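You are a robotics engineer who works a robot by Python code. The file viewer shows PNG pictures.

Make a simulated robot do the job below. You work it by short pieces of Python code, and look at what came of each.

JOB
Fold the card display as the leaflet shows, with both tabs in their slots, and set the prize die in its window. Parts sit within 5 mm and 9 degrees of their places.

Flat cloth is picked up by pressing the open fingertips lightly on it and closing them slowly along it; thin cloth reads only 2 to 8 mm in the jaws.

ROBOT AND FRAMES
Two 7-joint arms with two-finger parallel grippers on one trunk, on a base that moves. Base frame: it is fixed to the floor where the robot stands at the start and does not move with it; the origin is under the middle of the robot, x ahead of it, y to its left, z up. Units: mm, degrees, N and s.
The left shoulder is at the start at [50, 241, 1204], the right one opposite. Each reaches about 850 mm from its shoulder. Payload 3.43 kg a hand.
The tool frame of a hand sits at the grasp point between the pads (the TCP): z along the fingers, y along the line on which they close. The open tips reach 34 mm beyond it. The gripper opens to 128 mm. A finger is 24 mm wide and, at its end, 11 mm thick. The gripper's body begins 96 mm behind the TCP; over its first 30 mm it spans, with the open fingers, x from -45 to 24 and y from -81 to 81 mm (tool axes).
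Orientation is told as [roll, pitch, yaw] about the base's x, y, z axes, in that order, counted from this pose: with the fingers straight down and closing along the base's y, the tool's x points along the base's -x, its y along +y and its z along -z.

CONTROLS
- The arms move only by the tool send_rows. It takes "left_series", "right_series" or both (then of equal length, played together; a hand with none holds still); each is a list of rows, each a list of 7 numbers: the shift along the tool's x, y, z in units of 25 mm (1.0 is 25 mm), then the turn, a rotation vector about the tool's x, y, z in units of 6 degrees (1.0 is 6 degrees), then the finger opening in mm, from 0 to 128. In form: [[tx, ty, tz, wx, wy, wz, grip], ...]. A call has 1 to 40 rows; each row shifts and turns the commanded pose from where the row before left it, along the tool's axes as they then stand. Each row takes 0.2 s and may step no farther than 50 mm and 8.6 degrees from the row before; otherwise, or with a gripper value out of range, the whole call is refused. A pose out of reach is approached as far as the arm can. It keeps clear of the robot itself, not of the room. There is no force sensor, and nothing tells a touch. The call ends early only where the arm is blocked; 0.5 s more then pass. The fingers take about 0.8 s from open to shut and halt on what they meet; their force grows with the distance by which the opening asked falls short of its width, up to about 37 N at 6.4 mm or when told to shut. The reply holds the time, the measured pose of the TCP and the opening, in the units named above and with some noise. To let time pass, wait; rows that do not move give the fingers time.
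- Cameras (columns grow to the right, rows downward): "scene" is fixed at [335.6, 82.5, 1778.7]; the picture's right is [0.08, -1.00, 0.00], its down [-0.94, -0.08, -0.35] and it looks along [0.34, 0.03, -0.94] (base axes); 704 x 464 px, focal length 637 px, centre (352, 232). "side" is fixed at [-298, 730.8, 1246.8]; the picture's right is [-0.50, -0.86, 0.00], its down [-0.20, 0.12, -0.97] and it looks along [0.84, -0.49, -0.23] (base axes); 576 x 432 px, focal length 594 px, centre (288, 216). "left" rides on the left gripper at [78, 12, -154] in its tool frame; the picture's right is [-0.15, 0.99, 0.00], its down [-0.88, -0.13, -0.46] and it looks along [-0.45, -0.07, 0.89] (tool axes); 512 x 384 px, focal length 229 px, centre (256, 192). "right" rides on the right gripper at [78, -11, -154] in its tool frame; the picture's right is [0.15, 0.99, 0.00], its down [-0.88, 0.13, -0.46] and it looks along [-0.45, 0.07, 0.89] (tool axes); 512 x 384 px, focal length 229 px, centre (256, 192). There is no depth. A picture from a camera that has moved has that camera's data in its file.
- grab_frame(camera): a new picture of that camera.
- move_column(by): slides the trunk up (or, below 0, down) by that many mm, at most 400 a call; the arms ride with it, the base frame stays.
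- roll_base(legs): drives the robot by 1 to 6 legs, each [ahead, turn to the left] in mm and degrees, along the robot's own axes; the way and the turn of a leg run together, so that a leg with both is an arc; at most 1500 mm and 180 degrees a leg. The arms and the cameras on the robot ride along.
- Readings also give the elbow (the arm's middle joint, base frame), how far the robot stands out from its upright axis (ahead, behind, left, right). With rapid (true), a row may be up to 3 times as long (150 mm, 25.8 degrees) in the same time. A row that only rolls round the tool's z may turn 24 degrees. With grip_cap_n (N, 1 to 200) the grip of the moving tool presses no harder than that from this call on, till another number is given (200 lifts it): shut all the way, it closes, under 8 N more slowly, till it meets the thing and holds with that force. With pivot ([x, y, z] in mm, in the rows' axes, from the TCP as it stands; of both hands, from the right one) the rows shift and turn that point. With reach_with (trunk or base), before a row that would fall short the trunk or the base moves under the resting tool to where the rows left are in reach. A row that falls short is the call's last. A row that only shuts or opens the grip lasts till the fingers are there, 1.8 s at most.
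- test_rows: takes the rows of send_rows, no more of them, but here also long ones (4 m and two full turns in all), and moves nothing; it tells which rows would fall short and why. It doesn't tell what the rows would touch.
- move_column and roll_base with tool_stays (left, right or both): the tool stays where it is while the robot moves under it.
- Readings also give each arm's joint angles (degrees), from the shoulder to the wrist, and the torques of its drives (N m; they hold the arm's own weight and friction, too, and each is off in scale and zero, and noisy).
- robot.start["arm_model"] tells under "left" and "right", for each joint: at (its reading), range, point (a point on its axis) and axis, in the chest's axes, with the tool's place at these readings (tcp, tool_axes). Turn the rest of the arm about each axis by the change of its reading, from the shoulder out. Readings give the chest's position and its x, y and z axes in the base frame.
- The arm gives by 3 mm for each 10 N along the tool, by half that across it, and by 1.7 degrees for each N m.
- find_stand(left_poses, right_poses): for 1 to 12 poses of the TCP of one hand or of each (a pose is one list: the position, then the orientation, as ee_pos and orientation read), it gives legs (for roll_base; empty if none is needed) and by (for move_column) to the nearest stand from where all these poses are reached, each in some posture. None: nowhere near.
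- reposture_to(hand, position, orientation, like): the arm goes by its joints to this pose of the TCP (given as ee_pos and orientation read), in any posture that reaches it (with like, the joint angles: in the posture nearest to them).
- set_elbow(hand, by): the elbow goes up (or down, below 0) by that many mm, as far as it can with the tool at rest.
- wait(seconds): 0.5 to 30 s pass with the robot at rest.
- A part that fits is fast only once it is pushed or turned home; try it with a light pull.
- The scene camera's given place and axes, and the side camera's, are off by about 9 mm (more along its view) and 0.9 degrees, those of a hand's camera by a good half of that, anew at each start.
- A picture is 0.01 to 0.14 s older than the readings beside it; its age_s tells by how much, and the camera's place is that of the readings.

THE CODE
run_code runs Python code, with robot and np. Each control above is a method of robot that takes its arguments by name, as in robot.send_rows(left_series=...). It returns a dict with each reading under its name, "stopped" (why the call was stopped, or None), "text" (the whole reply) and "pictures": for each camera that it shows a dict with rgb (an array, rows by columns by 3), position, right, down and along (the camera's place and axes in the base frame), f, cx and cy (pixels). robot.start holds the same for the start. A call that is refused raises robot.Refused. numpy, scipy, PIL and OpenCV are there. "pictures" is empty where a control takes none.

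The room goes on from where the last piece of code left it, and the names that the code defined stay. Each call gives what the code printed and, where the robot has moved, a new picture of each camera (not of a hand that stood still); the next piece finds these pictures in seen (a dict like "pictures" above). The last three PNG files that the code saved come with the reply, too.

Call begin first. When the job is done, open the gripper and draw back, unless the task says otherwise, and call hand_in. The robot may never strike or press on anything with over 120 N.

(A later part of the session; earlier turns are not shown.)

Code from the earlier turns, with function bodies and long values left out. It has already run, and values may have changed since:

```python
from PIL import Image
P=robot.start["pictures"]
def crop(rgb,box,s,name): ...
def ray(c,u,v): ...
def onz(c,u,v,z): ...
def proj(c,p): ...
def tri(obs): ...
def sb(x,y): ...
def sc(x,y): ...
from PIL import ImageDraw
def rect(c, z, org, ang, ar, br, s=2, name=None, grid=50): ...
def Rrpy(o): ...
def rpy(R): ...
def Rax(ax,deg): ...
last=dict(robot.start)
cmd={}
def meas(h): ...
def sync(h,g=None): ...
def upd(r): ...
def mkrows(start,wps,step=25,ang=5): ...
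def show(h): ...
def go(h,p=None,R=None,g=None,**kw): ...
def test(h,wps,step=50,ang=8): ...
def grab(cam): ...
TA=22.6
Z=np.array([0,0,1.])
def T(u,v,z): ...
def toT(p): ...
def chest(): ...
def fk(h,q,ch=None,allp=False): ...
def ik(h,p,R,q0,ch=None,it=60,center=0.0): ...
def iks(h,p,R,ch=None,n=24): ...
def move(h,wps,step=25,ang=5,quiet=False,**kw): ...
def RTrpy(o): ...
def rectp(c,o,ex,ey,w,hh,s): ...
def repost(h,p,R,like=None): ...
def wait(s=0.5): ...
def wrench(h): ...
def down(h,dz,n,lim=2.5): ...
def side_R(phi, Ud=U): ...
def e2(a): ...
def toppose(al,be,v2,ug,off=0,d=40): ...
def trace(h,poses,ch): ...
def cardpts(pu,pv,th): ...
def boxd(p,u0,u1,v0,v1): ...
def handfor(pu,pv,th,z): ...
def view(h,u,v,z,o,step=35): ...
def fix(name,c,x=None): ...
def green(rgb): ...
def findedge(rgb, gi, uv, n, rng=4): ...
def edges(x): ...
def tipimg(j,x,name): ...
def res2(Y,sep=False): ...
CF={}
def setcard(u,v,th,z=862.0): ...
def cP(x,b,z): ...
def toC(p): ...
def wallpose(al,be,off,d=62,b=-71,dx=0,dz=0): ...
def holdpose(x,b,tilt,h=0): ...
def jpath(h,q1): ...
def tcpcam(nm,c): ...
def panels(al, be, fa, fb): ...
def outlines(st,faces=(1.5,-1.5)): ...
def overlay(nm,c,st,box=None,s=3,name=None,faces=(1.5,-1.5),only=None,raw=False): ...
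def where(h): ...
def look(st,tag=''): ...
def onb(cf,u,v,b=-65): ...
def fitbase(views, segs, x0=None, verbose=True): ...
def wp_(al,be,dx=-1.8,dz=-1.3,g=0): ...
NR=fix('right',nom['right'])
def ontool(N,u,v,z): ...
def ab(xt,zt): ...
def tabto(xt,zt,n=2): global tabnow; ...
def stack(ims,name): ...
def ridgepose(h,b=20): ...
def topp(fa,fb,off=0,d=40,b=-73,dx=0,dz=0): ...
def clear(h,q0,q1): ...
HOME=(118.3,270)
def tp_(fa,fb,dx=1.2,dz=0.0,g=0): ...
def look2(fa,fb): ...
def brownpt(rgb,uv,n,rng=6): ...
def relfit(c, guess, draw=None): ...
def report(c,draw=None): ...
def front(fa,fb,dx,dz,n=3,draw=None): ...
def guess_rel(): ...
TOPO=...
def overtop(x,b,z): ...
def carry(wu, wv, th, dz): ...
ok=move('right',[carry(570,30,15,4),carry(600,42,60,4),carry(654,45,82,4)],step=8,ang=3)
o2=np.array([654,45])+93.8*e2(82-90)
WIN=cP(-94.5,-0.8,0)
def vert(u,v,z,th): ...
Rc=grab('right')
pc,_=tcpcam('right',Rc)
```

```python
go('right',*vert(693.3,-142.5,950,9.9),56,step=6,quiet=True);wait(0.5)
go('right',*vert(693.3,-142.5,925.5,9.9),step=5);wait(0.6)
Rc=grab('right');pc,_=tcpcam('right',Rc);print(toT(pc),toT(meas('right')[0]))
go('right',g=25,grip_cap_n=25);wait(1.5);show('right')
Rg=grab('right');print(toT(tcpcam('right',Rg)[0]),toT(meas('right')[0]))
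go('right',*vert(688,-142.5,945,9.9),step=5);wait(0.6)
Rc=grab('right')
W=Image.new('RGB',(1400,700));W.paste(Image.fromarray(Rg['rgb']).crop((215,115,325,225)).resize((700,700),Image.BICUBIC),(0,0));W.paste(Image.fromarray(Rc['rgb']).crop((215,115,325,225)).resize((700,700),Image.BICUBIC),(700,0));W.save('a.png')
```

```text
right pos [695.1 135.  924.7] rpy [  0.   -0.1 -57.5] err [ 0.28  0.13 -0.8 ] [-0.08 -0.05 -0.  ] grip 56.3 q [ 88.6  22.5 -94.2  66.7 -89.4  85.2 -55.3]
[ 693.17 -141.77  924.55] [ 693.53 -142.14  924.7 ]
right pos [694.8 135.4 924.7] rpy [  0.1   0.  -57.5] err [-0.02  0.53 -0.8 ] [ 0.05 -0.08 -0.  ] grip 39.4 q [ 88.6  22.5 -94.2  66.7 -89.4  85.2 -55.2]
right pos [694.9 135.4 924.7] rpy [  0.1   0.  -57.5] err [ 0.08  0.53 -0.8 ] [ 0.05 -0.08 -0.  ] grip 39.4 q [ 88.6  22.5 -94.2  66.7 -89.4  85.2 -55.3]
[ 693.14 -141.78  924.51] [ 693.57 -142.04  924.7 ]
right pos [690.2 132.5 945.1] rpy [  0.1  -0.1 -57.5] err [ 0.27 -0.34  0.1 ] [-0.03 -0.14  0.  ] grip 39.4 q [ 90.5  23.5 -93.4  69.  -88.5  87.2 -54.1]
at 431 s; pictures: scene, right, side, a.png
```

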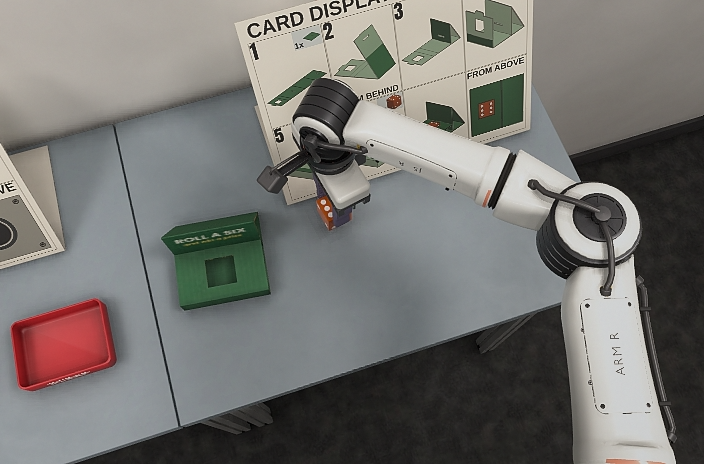

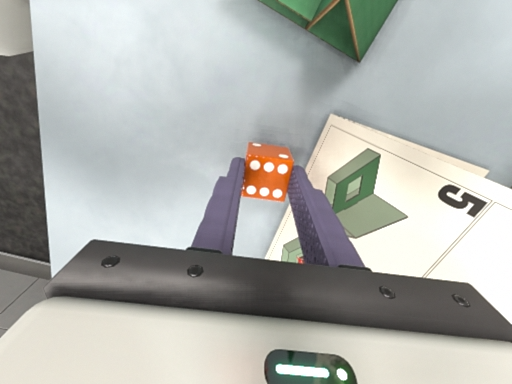

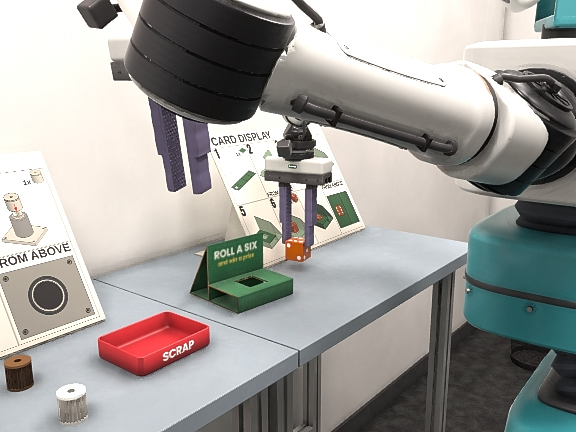

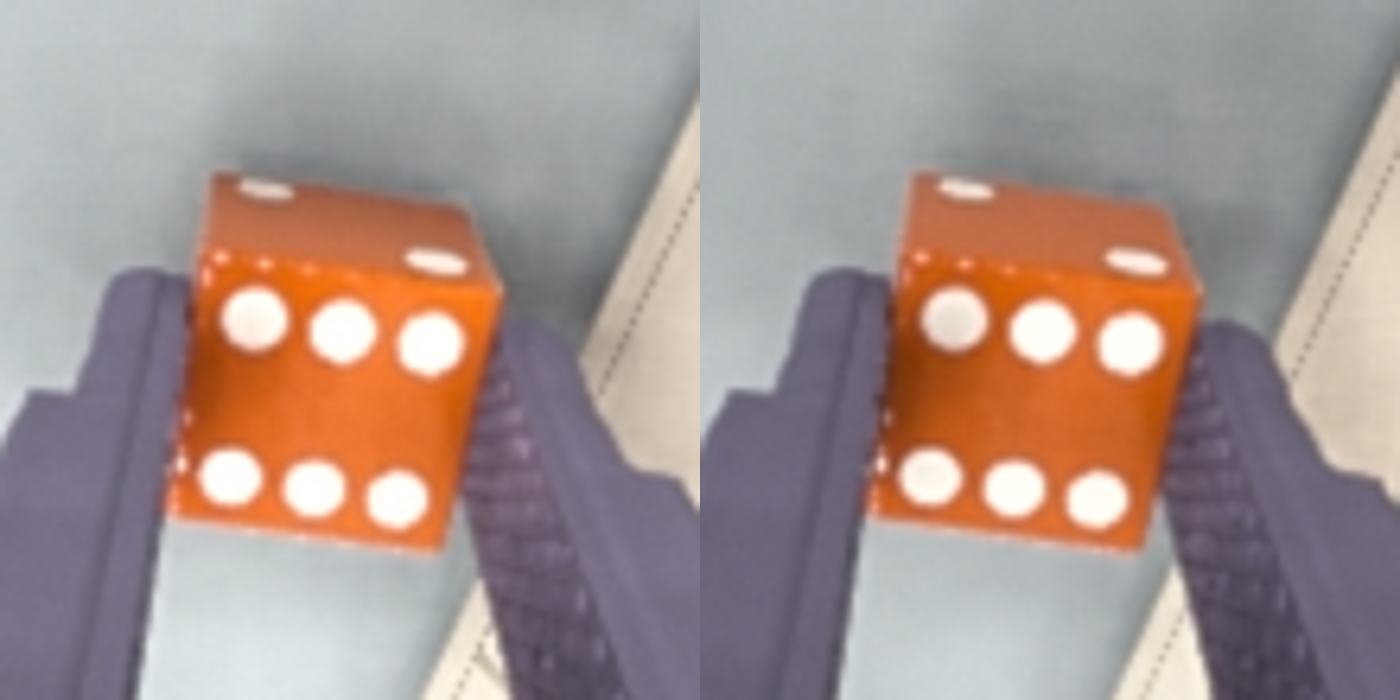

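```python
k=110/700
pips=[(254,319),(342,331),(431,344),(231,476),(314,488),(397,499)]
pp=np.array([ontool(NR,215+u*k,115+v*k,24.2) for u,v in pips]);print(pp,pp.mean(0))
DOFF=pp.mean(0)
def diepose(p,z,th=82.2):
    pos,R=vert(0,0,z,th);c=np.array([p[0],p[1],z])-R@np.array([DOFF[0],0,0]);return c,R
ok=go('right',*vert(640,-135,985,20),step=15,quiet=True)
ok=ok and go('right',*vert(600,10,985,82.2),step=15,ang=5,quiet=True)
ok=ok and go('right',*diepose(WIN,975),step=10,quiet=True)
ok=ok and go('right',*diepose(WIN,961.5),step=4);wait(1.0)
Rc=where('right');Dc=grab('side')
def dieoverlay(c,name):
    box=(200,100,340,240);s=6
    im=Image.fromarray(c['rgb']).crop(box).resize((840,840),Image.BICUBIC);d=ImageDraw.Draw(im)
    im.save(name)
dieoverlay(Rc,'a.png');crop(Dc['rgb'],(190,210,320,320),7,'b.png')
rect(fix('right',Rc),862+29.9,CF['O'],TA+82-90,(-145,-45),(-75,75),7,'c.png',grid=10)
```

```text
[[ 10.81 -11.75  24.2 ]
 [ 10.84  -0.17  24.2 ]
 [ 10.76  11.64  24.2 ]
 [-12.27 -11.67  24.2 ]
 [-12.42  -0.12  24.2 ]
 [-12.42  11.48  24.2 ]] [-0.78 -0.1  24.2 ]
right pos [585.1 292.2 959.1] rpy [ 0.  -0.1 14.5] err [-0.15  0.48 -2.4 ] [ 0.03 -0.1  -0.3 ] grip 39.4 q [  90.8   -3.   -91.1   55.5  -88.8   89.5 -113.1]
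right card frame: cmd [-95.28  -0.8   99.5 ] read [-95.21  -0.33  97.2 ] cam [-95.64  -1.35  97.15] rot err cam [-0.07 -0.03 -0.28]
at 440 s; pictures: scene, right, side, a.png, b.png, c.png
```

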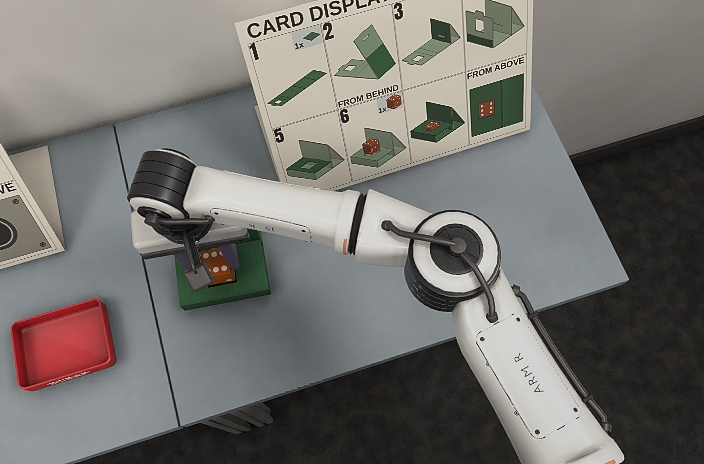

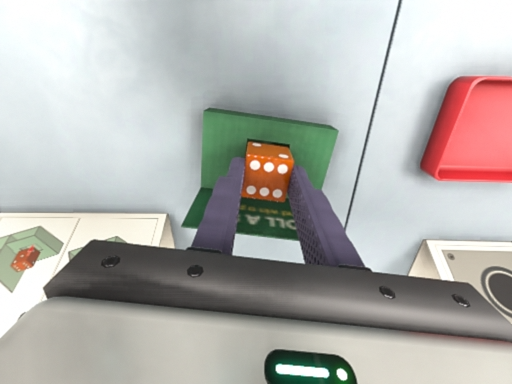

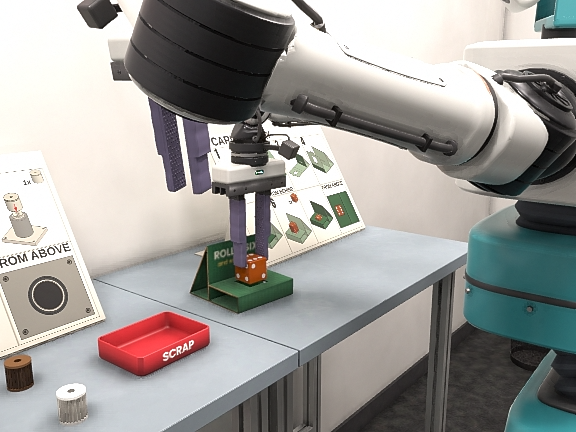

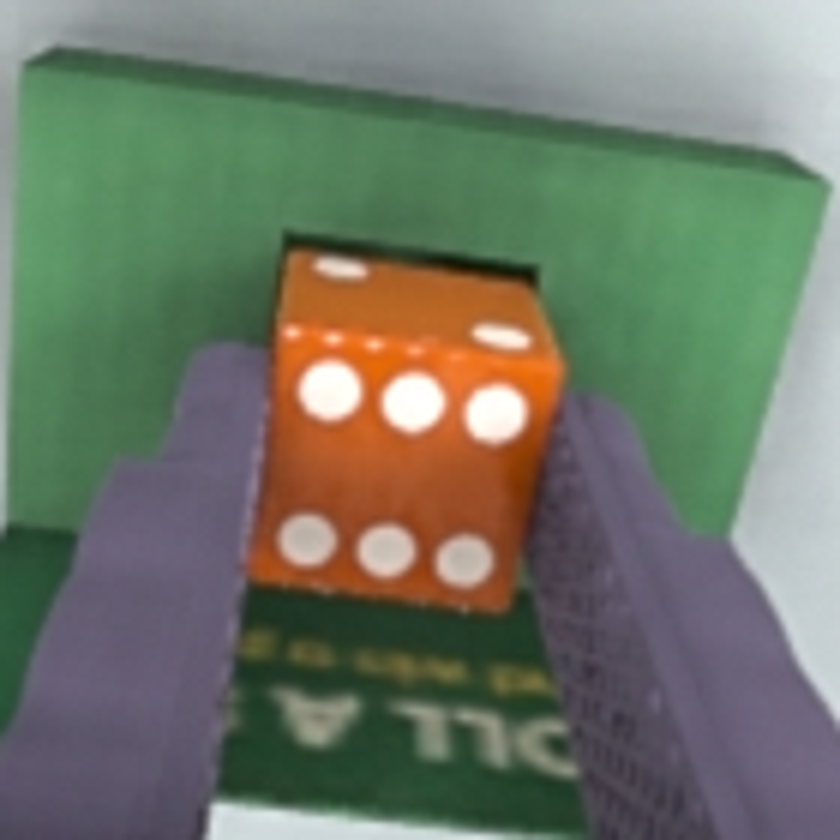

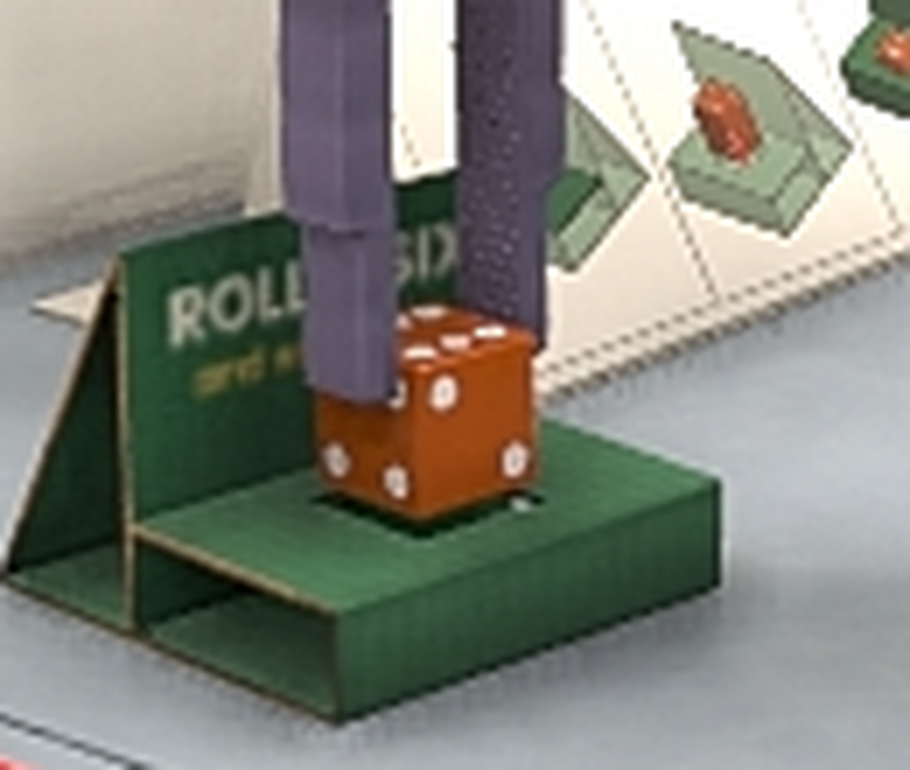

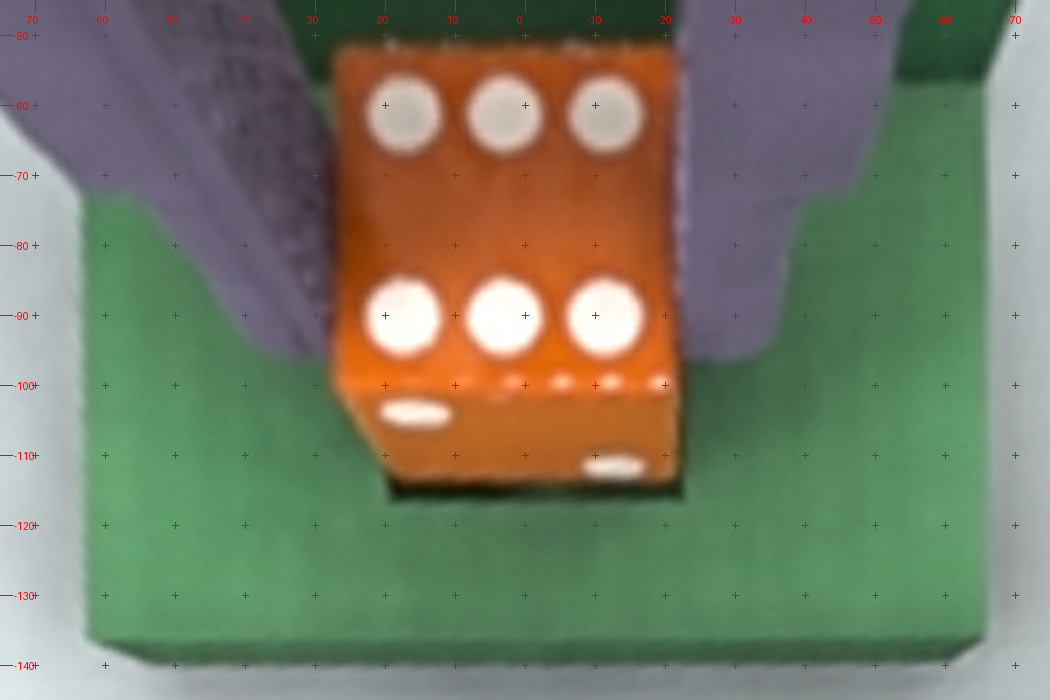

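```python
go('right',*diepose(WIN,950),step=2);wait(0.5);print(last['right_joint torques'])
if meas('right')[0][2]<951.5:
    go('right',*diepose(WIN,933),step=3);wait(0.5);print(last['right_joint torques'])
    down('right',1.0,7,lim=0.9)
Rc=where('right');Dc=grab('side')
dieoverlay(Rc,'a.png');crop(Dc['rgb'],(190,210,320,320),7,'b.png')
```

```text
right pos [585.2 292.1 948.7] rpy [ 0.  -0.1 14.5] err [-0.05  0.38 -1.3 ] [ 0.03 -0.1  -0.3 ] grip 39.4 q [  89.8   -3.   -91.7   55.5  -89.3   88.5 -113. ]
[22.66, 0.72, 6.21, -0.77, 0.03, 0.02, -0.08]
right pos [584.6 291.6 931. ] rpy [-0.1 -0.1 14.5] err [-0.65 -0.12 -2.  ] [-0.07 -0.12 -0.3 ] grip 39.4 q [  88.3   -3.2  -92.5   55.2  -90.1   87.  -113.1]
[22.66, 0.23, 5.82, -0.92, 0.05, 0.02, -0.07]
cmd z 932.0 meas 932.0 e 0.0 [22.53 -0.14  5.88 -0.82  0.07  0.03 -0.06]
cmd z 931.0 meas 929.9 e -1.1 [22.49 -0.03  6.03 -0.77  0.03  0.03 -0.07]
cmd z 930.0 meas 929.6 e -0.4 [21.89  0.03  6.03 -0.76  0.03  0.   -0.15]
cmd z 929.0 meas 928.3 e -0.7 [22.59  0.14  5.83 -0.8   0.04  0.01 -0.09]
cmd z 928.0 meas 928.5 e 0.5 [22.15  0.16  6.1  -0.87  0.02  0.04 -0.08]
cmd z 927.0 meas 927.8 e 0.8 [21.22  0.51  5.49 -0.71  0.06  0.01 -0.1 ]
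cmd z 926.0 meas 927.8 e 1.8 [19.01  0.56  4.43 -0.79  0.06  0.27 -0.1 ]
right card frame: cmd [-95.28  -0.8   64.  ] read [-95.22  -0.74  65.8 ] cam [-97.3   -0.93  63.76] rot err cam [-0.   -0.02 -0.36]
at 450 s; pictures: scene, right, side, a.png, b.png
```

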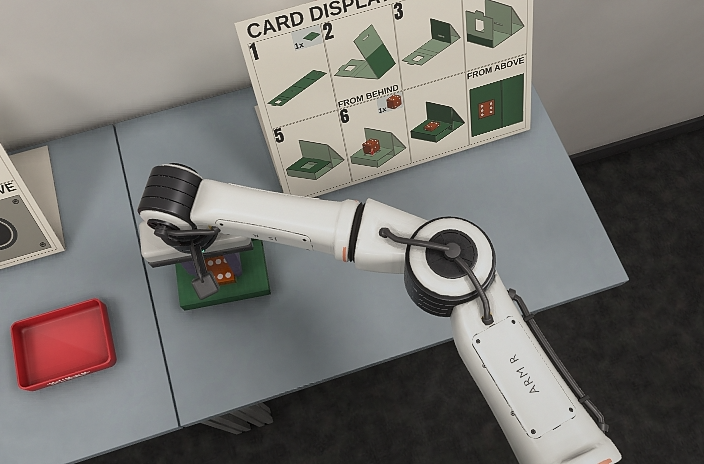

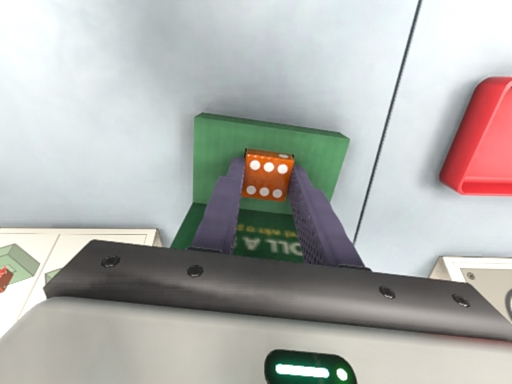

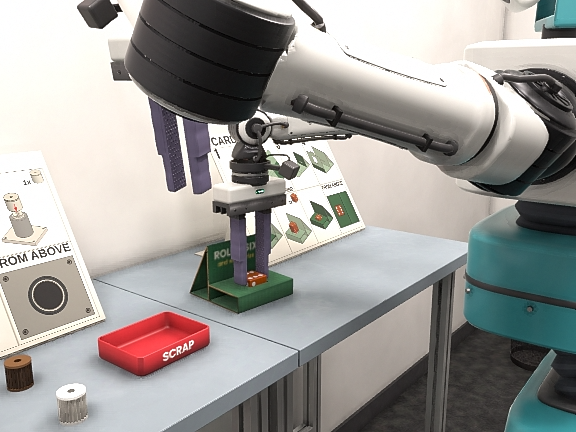

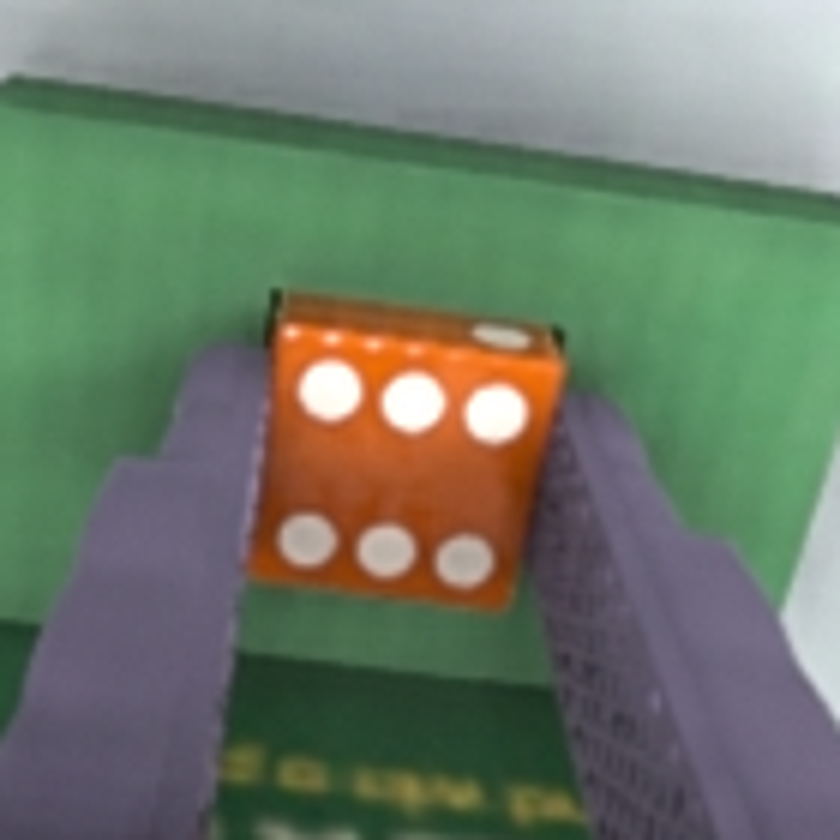

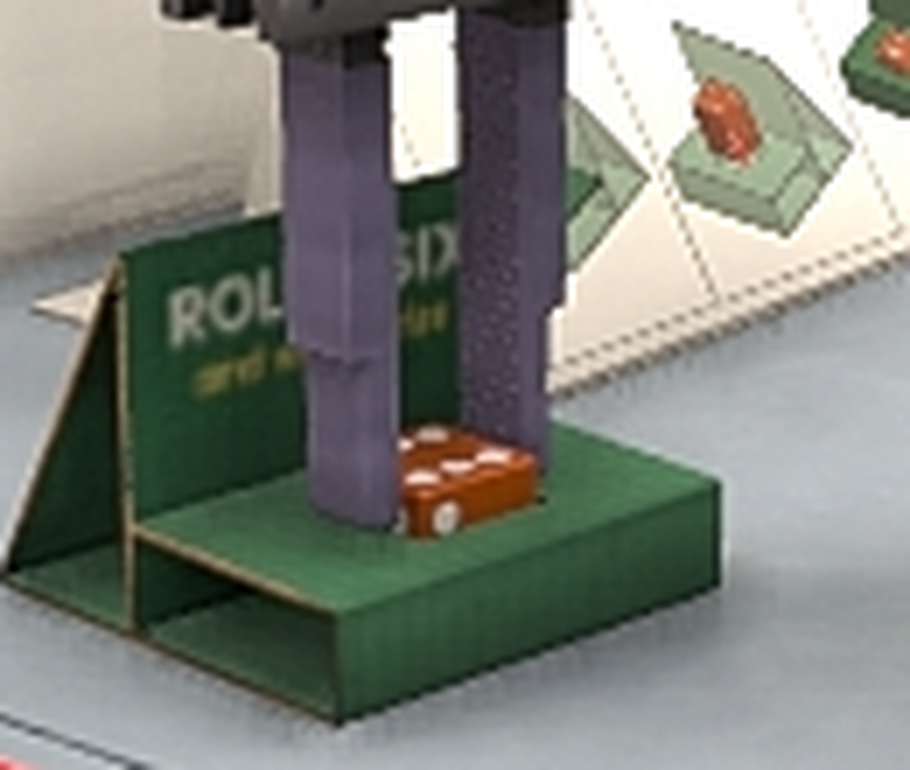

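```python
go('right',*diepose(WIN,928.8),step=2,quiet=True);wait(0.5)
p,R=cmd['right'][:2]
move('right',[(p,R,44),(p,R,54)],grip_cap_n=200);wait(0.8);show('right')
go('right',*diepose(WIN,950),step=5,quiet=True)
go('right',*overtop(-60,0,150),128,step=15);wait(1.0)
Rc=grab('right')
rect(fix('right',Rc),862+36,CF['O'],TA+82-90,(-150,10),(-85,85),5.5,'a.png',grid=0)
# look into the open side from the left of the table's free part
p=cP(-70,-125,85);zt=CF['U']*np.cos(np.radians(38))-Z*np.sin(np.radians(38))
print(toT(p))
Dc=grab('side');crop(Dc['rgb'],(180,210,320,320),8,'b.png')
```

```text
right pos [585.3 292.  928.7] rpy [ 0.  -0.2 14.6] err [ 0.05  0.28 -0.1 ] [ 0.05 -0.19 -0.2 ] grip 54.2 q [  87.9   -3.2  -92.7   55.1  -90.3   86.7 -113.1]
right pos [585.3 291.9 928.6] rpy [ 0.  -0.2 14.6] err [ 0.05  0.18 -0.2 ] [ 0.05 -0.19 -0.2 ] grip 54.2 q [  87.9   -3.2  -92.7   55.1  -90.3   86.7 -113.1]
right pos [ 619.6  302.5 1010.4] rpy [ 0.2  0.1 14.4] err [ 0.41  1.11 -1.6 ] [ 0.17  0.15 -0.2 ] grip 128.0 q [  95.5   -9.7  -88.9   37.5  -86.7   94.4 -124.2]
[660.17 -82.1  947.  ]
at 457 s; pictures: scene, right, side, a.png, b.png
```

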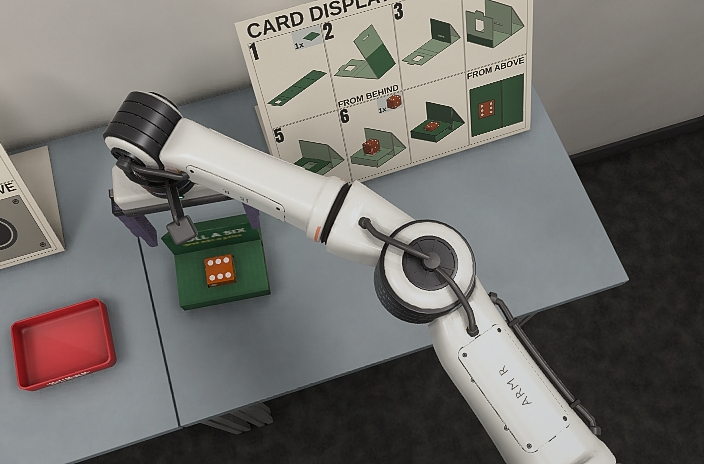

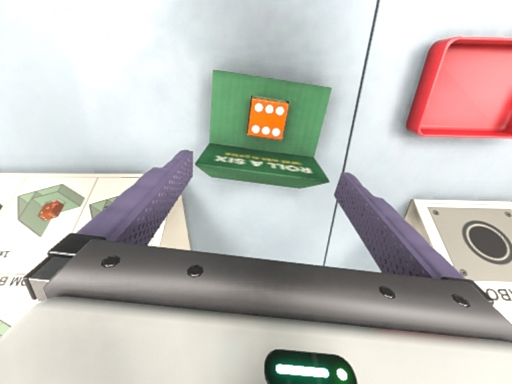

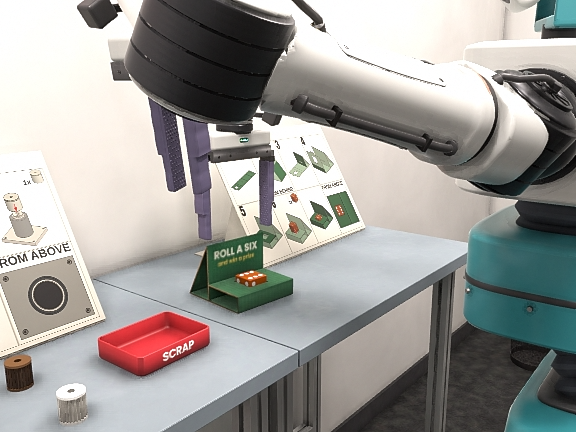

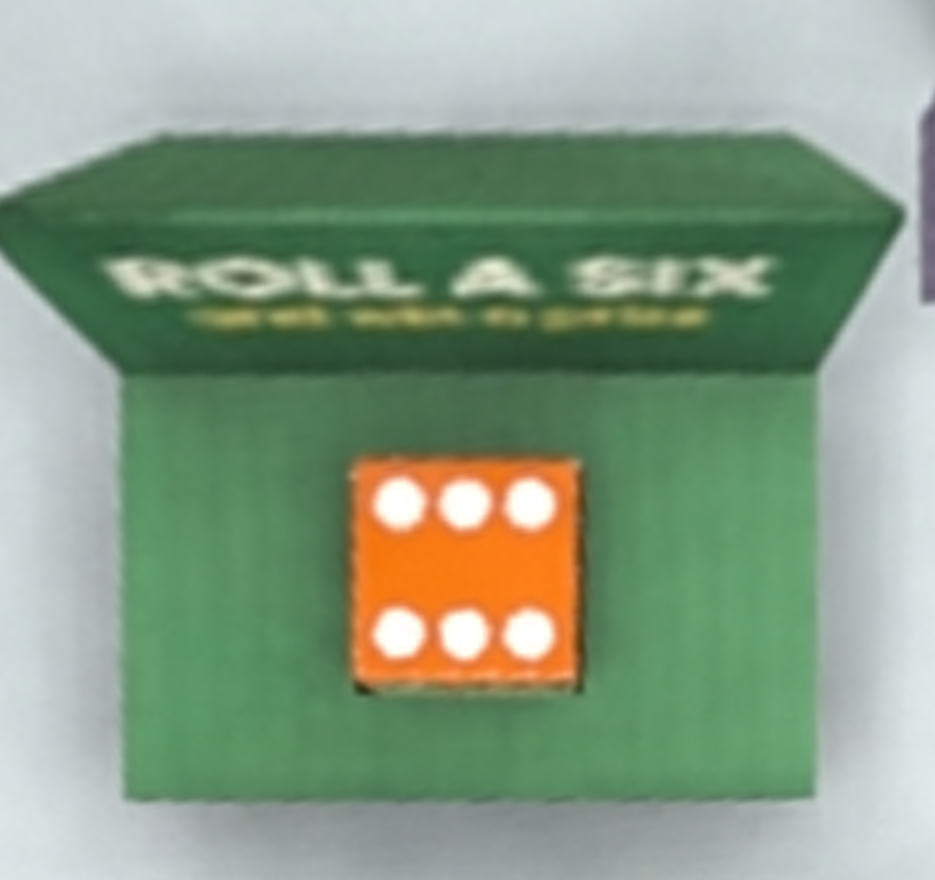

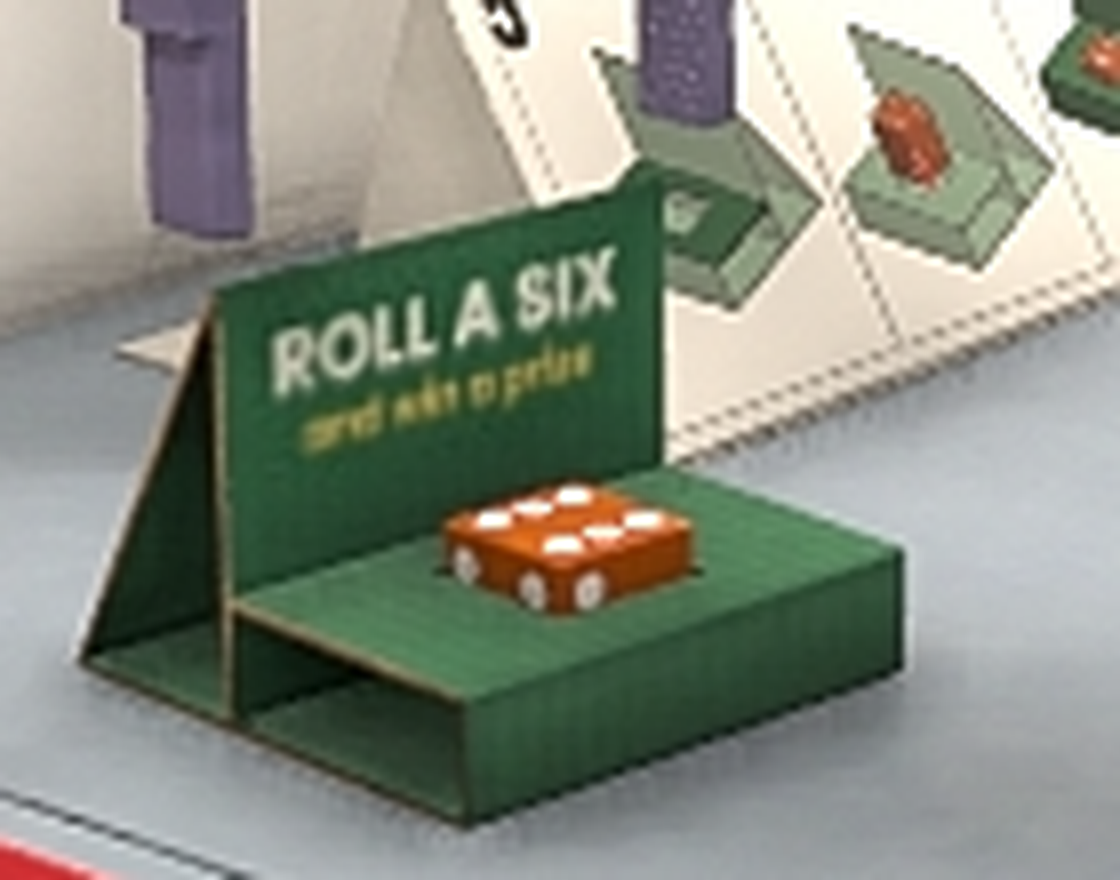

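```python
go('right',cmd['right'][0]+Z*45-CF['X']*60,step=20,quiet=True)
go('right',*vert(480,-250,1110,60),128,step=30)
go('left',T(430,340,1170),g=128,step=25)
wait(0.6);D1=grab('side')
wait(15)
D2=grab('side');S2=grab('scene')
box=(180,220,310,320)
print('change while waiting',np.abs(D1['rgb'][220:320,180:310].astype(float)-D2['rgb'][220:320,180:310]).mean())
x=fitbase([('scene',S2)],TOPO);setcard(*x)
overlay('side',D2,HOME+(90,180),box,5.5,'a.png',faces=(-1.5,),raw=True)
Image.blend(Image.fromarray(P['scene']['rgb']),Image.fromarray(S2['rgb']),0.5).resize((1408,928)).save('b.png')
Image.blend(Image.fromarray(P['side']['rgb']),Image.fromarray(D2['rgb']),0.5).resize((1152,864)).save('c.png')
```

```text
right pos [ 539.9  -45.7 1108.3] rpy [ 0.1 -0.3 -7.6] err [ 0.69  0.64 -1.7 ] [ 0.06 -0.31 -0.2 ] grip 128.0 q [105.1  59.9 -77.8 119.8 -70.4 107.5 -85.8]
left pos [ 266.   479.4 1169.5] rpy [ -0.1 -10.  -57. ] err [-0.32  0.26 -0.5 ] [-0.22 -0.03  0.18] grip 128.0 q [ 132.7   79.6  -94.5  116.6  122.4 -111.3  -33.6]
change while waiting 0.8356153846153846
fit [740.91  33.17  82.47] was [746.89  31.95  82.  ] n 64 rms 0.32
at 479 s; pictures: scene, right, left, side, a.png, b.png, c.png
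```

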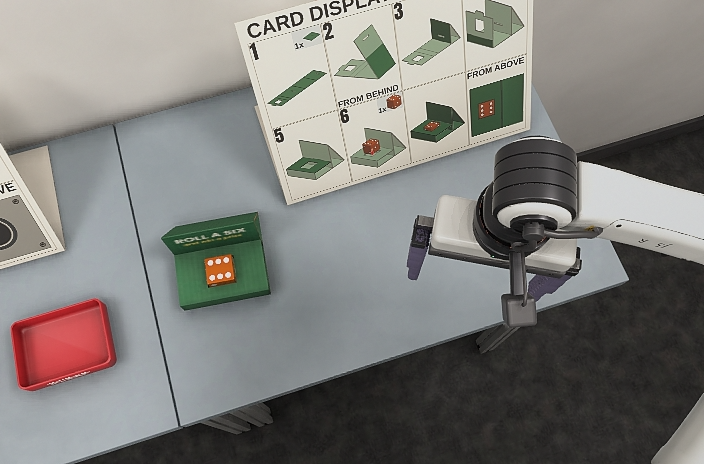

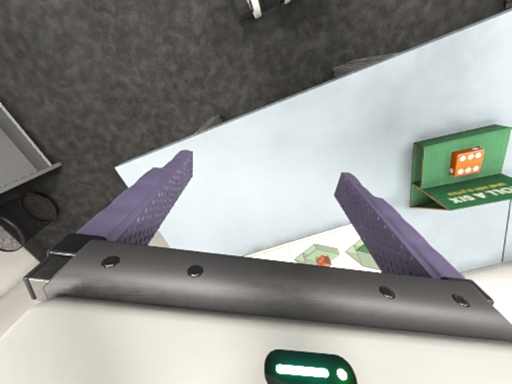

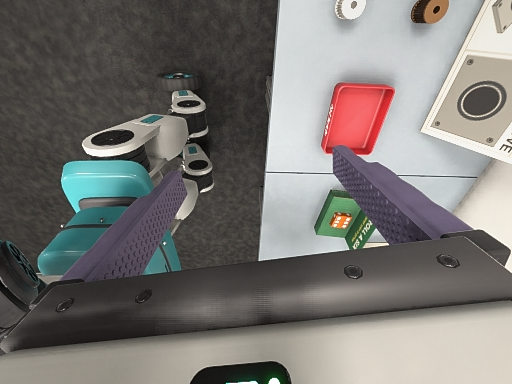

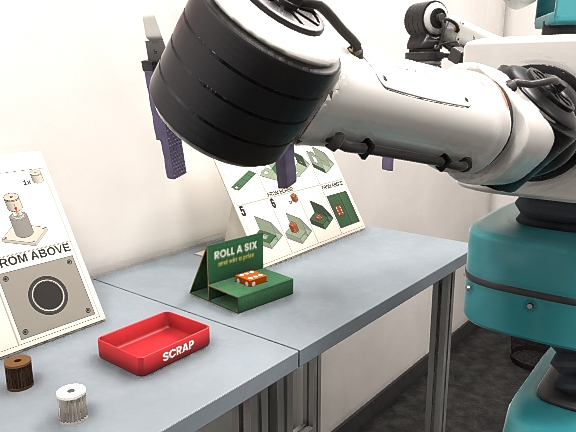

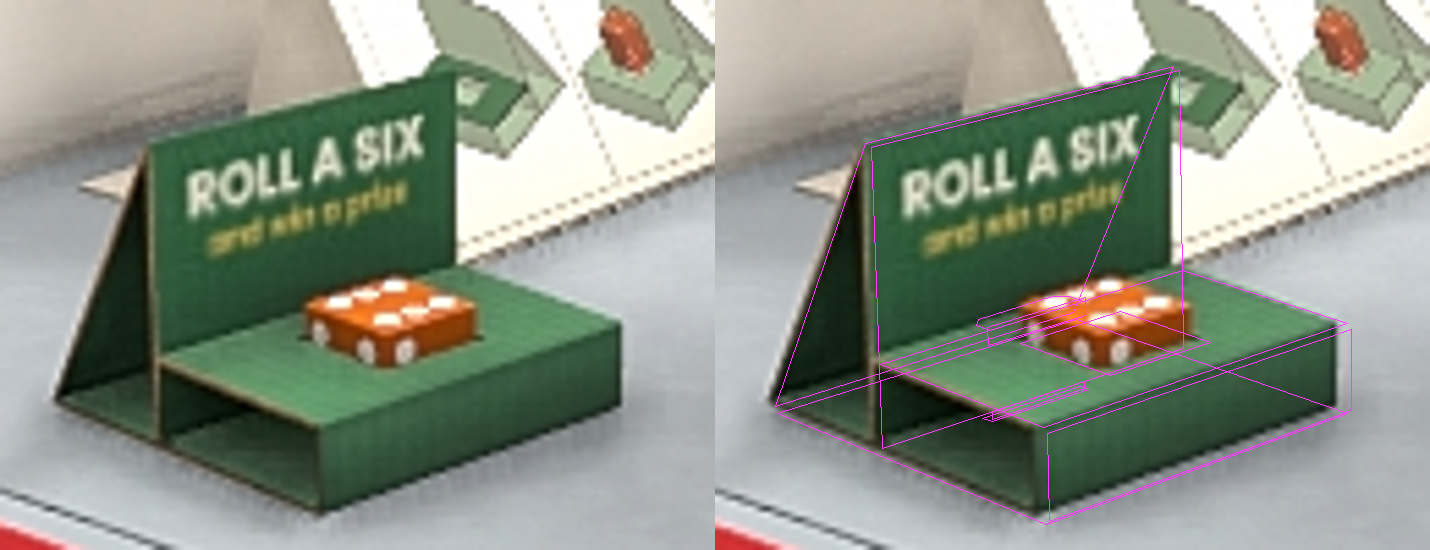

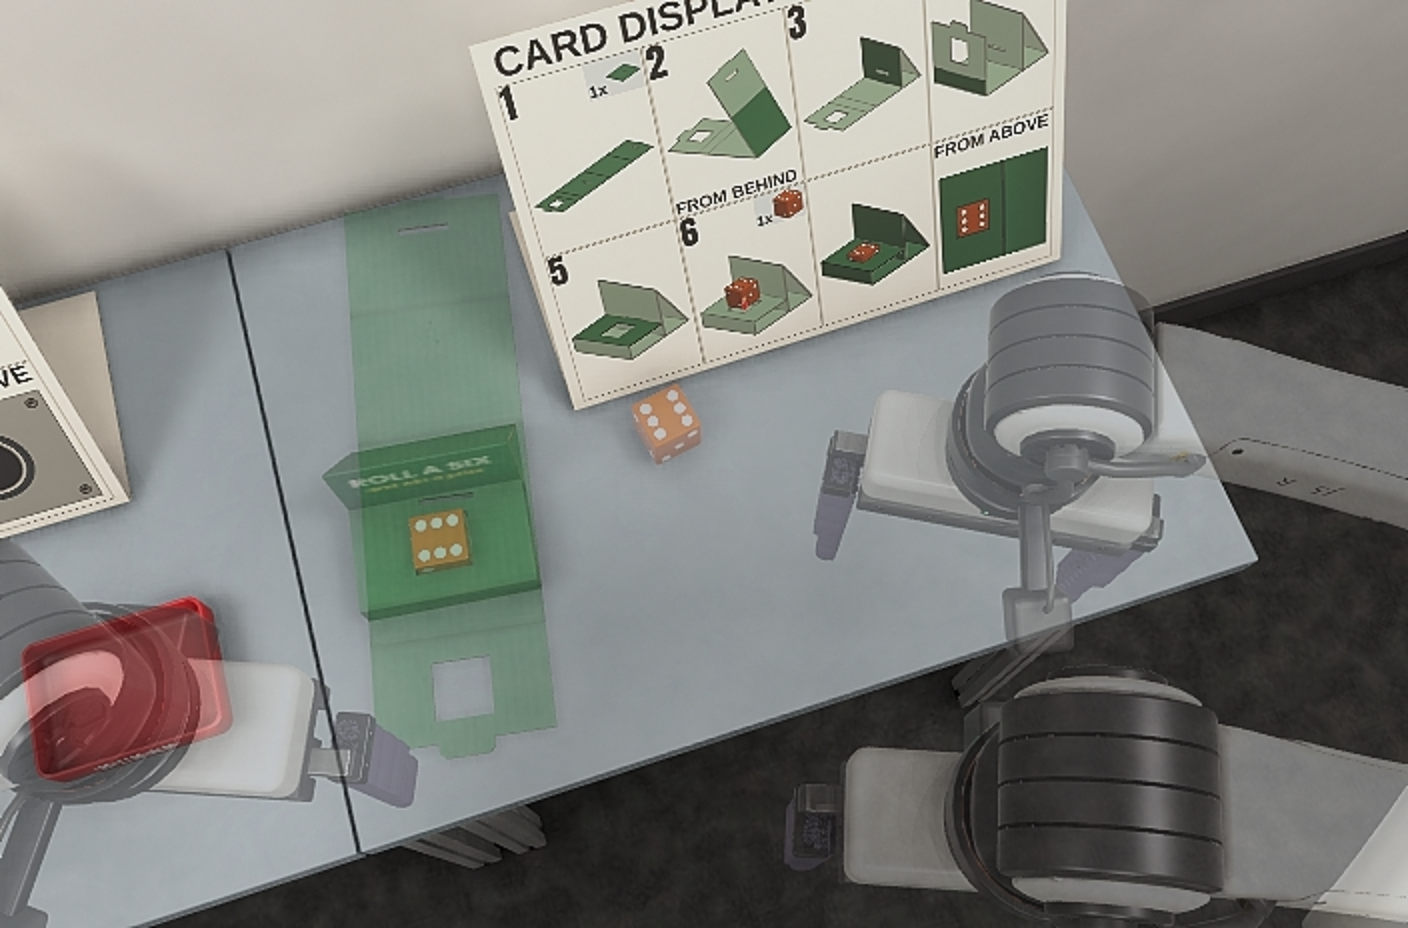

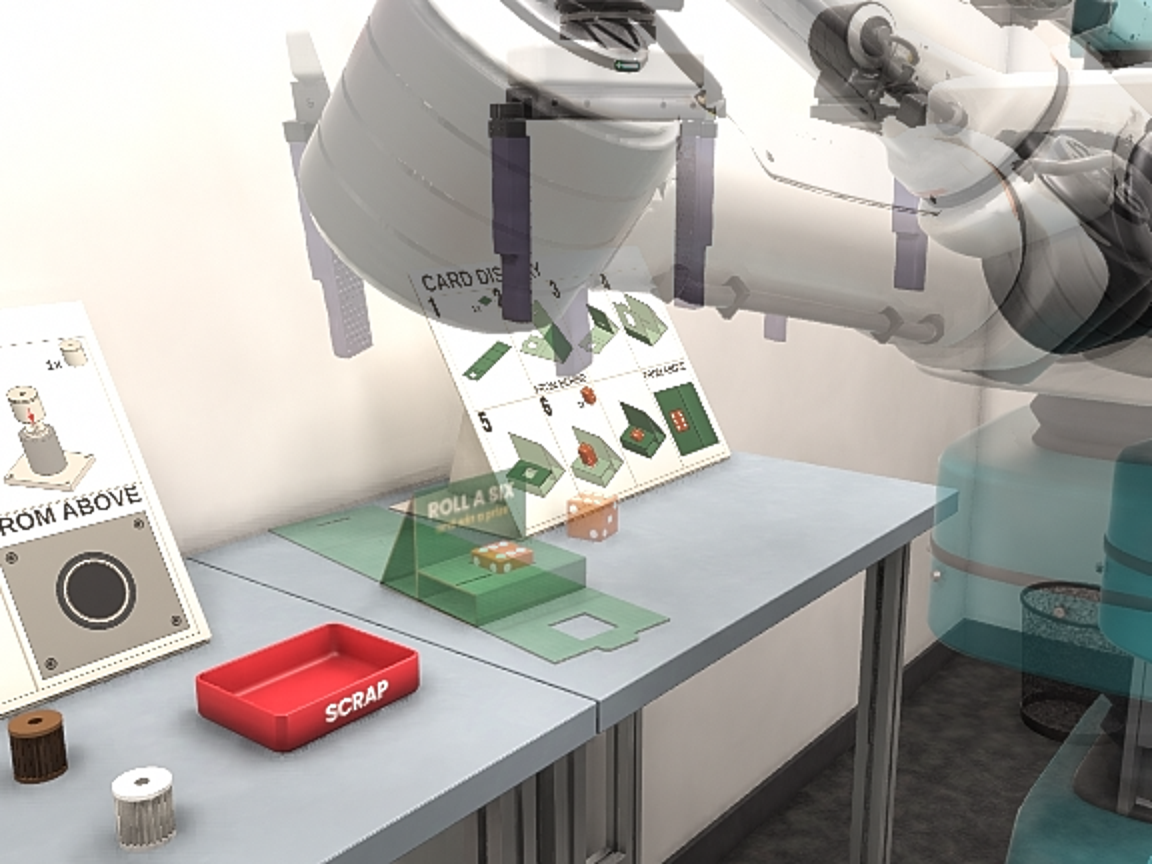

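Request:
hand_in()

```text
Handed in.
```

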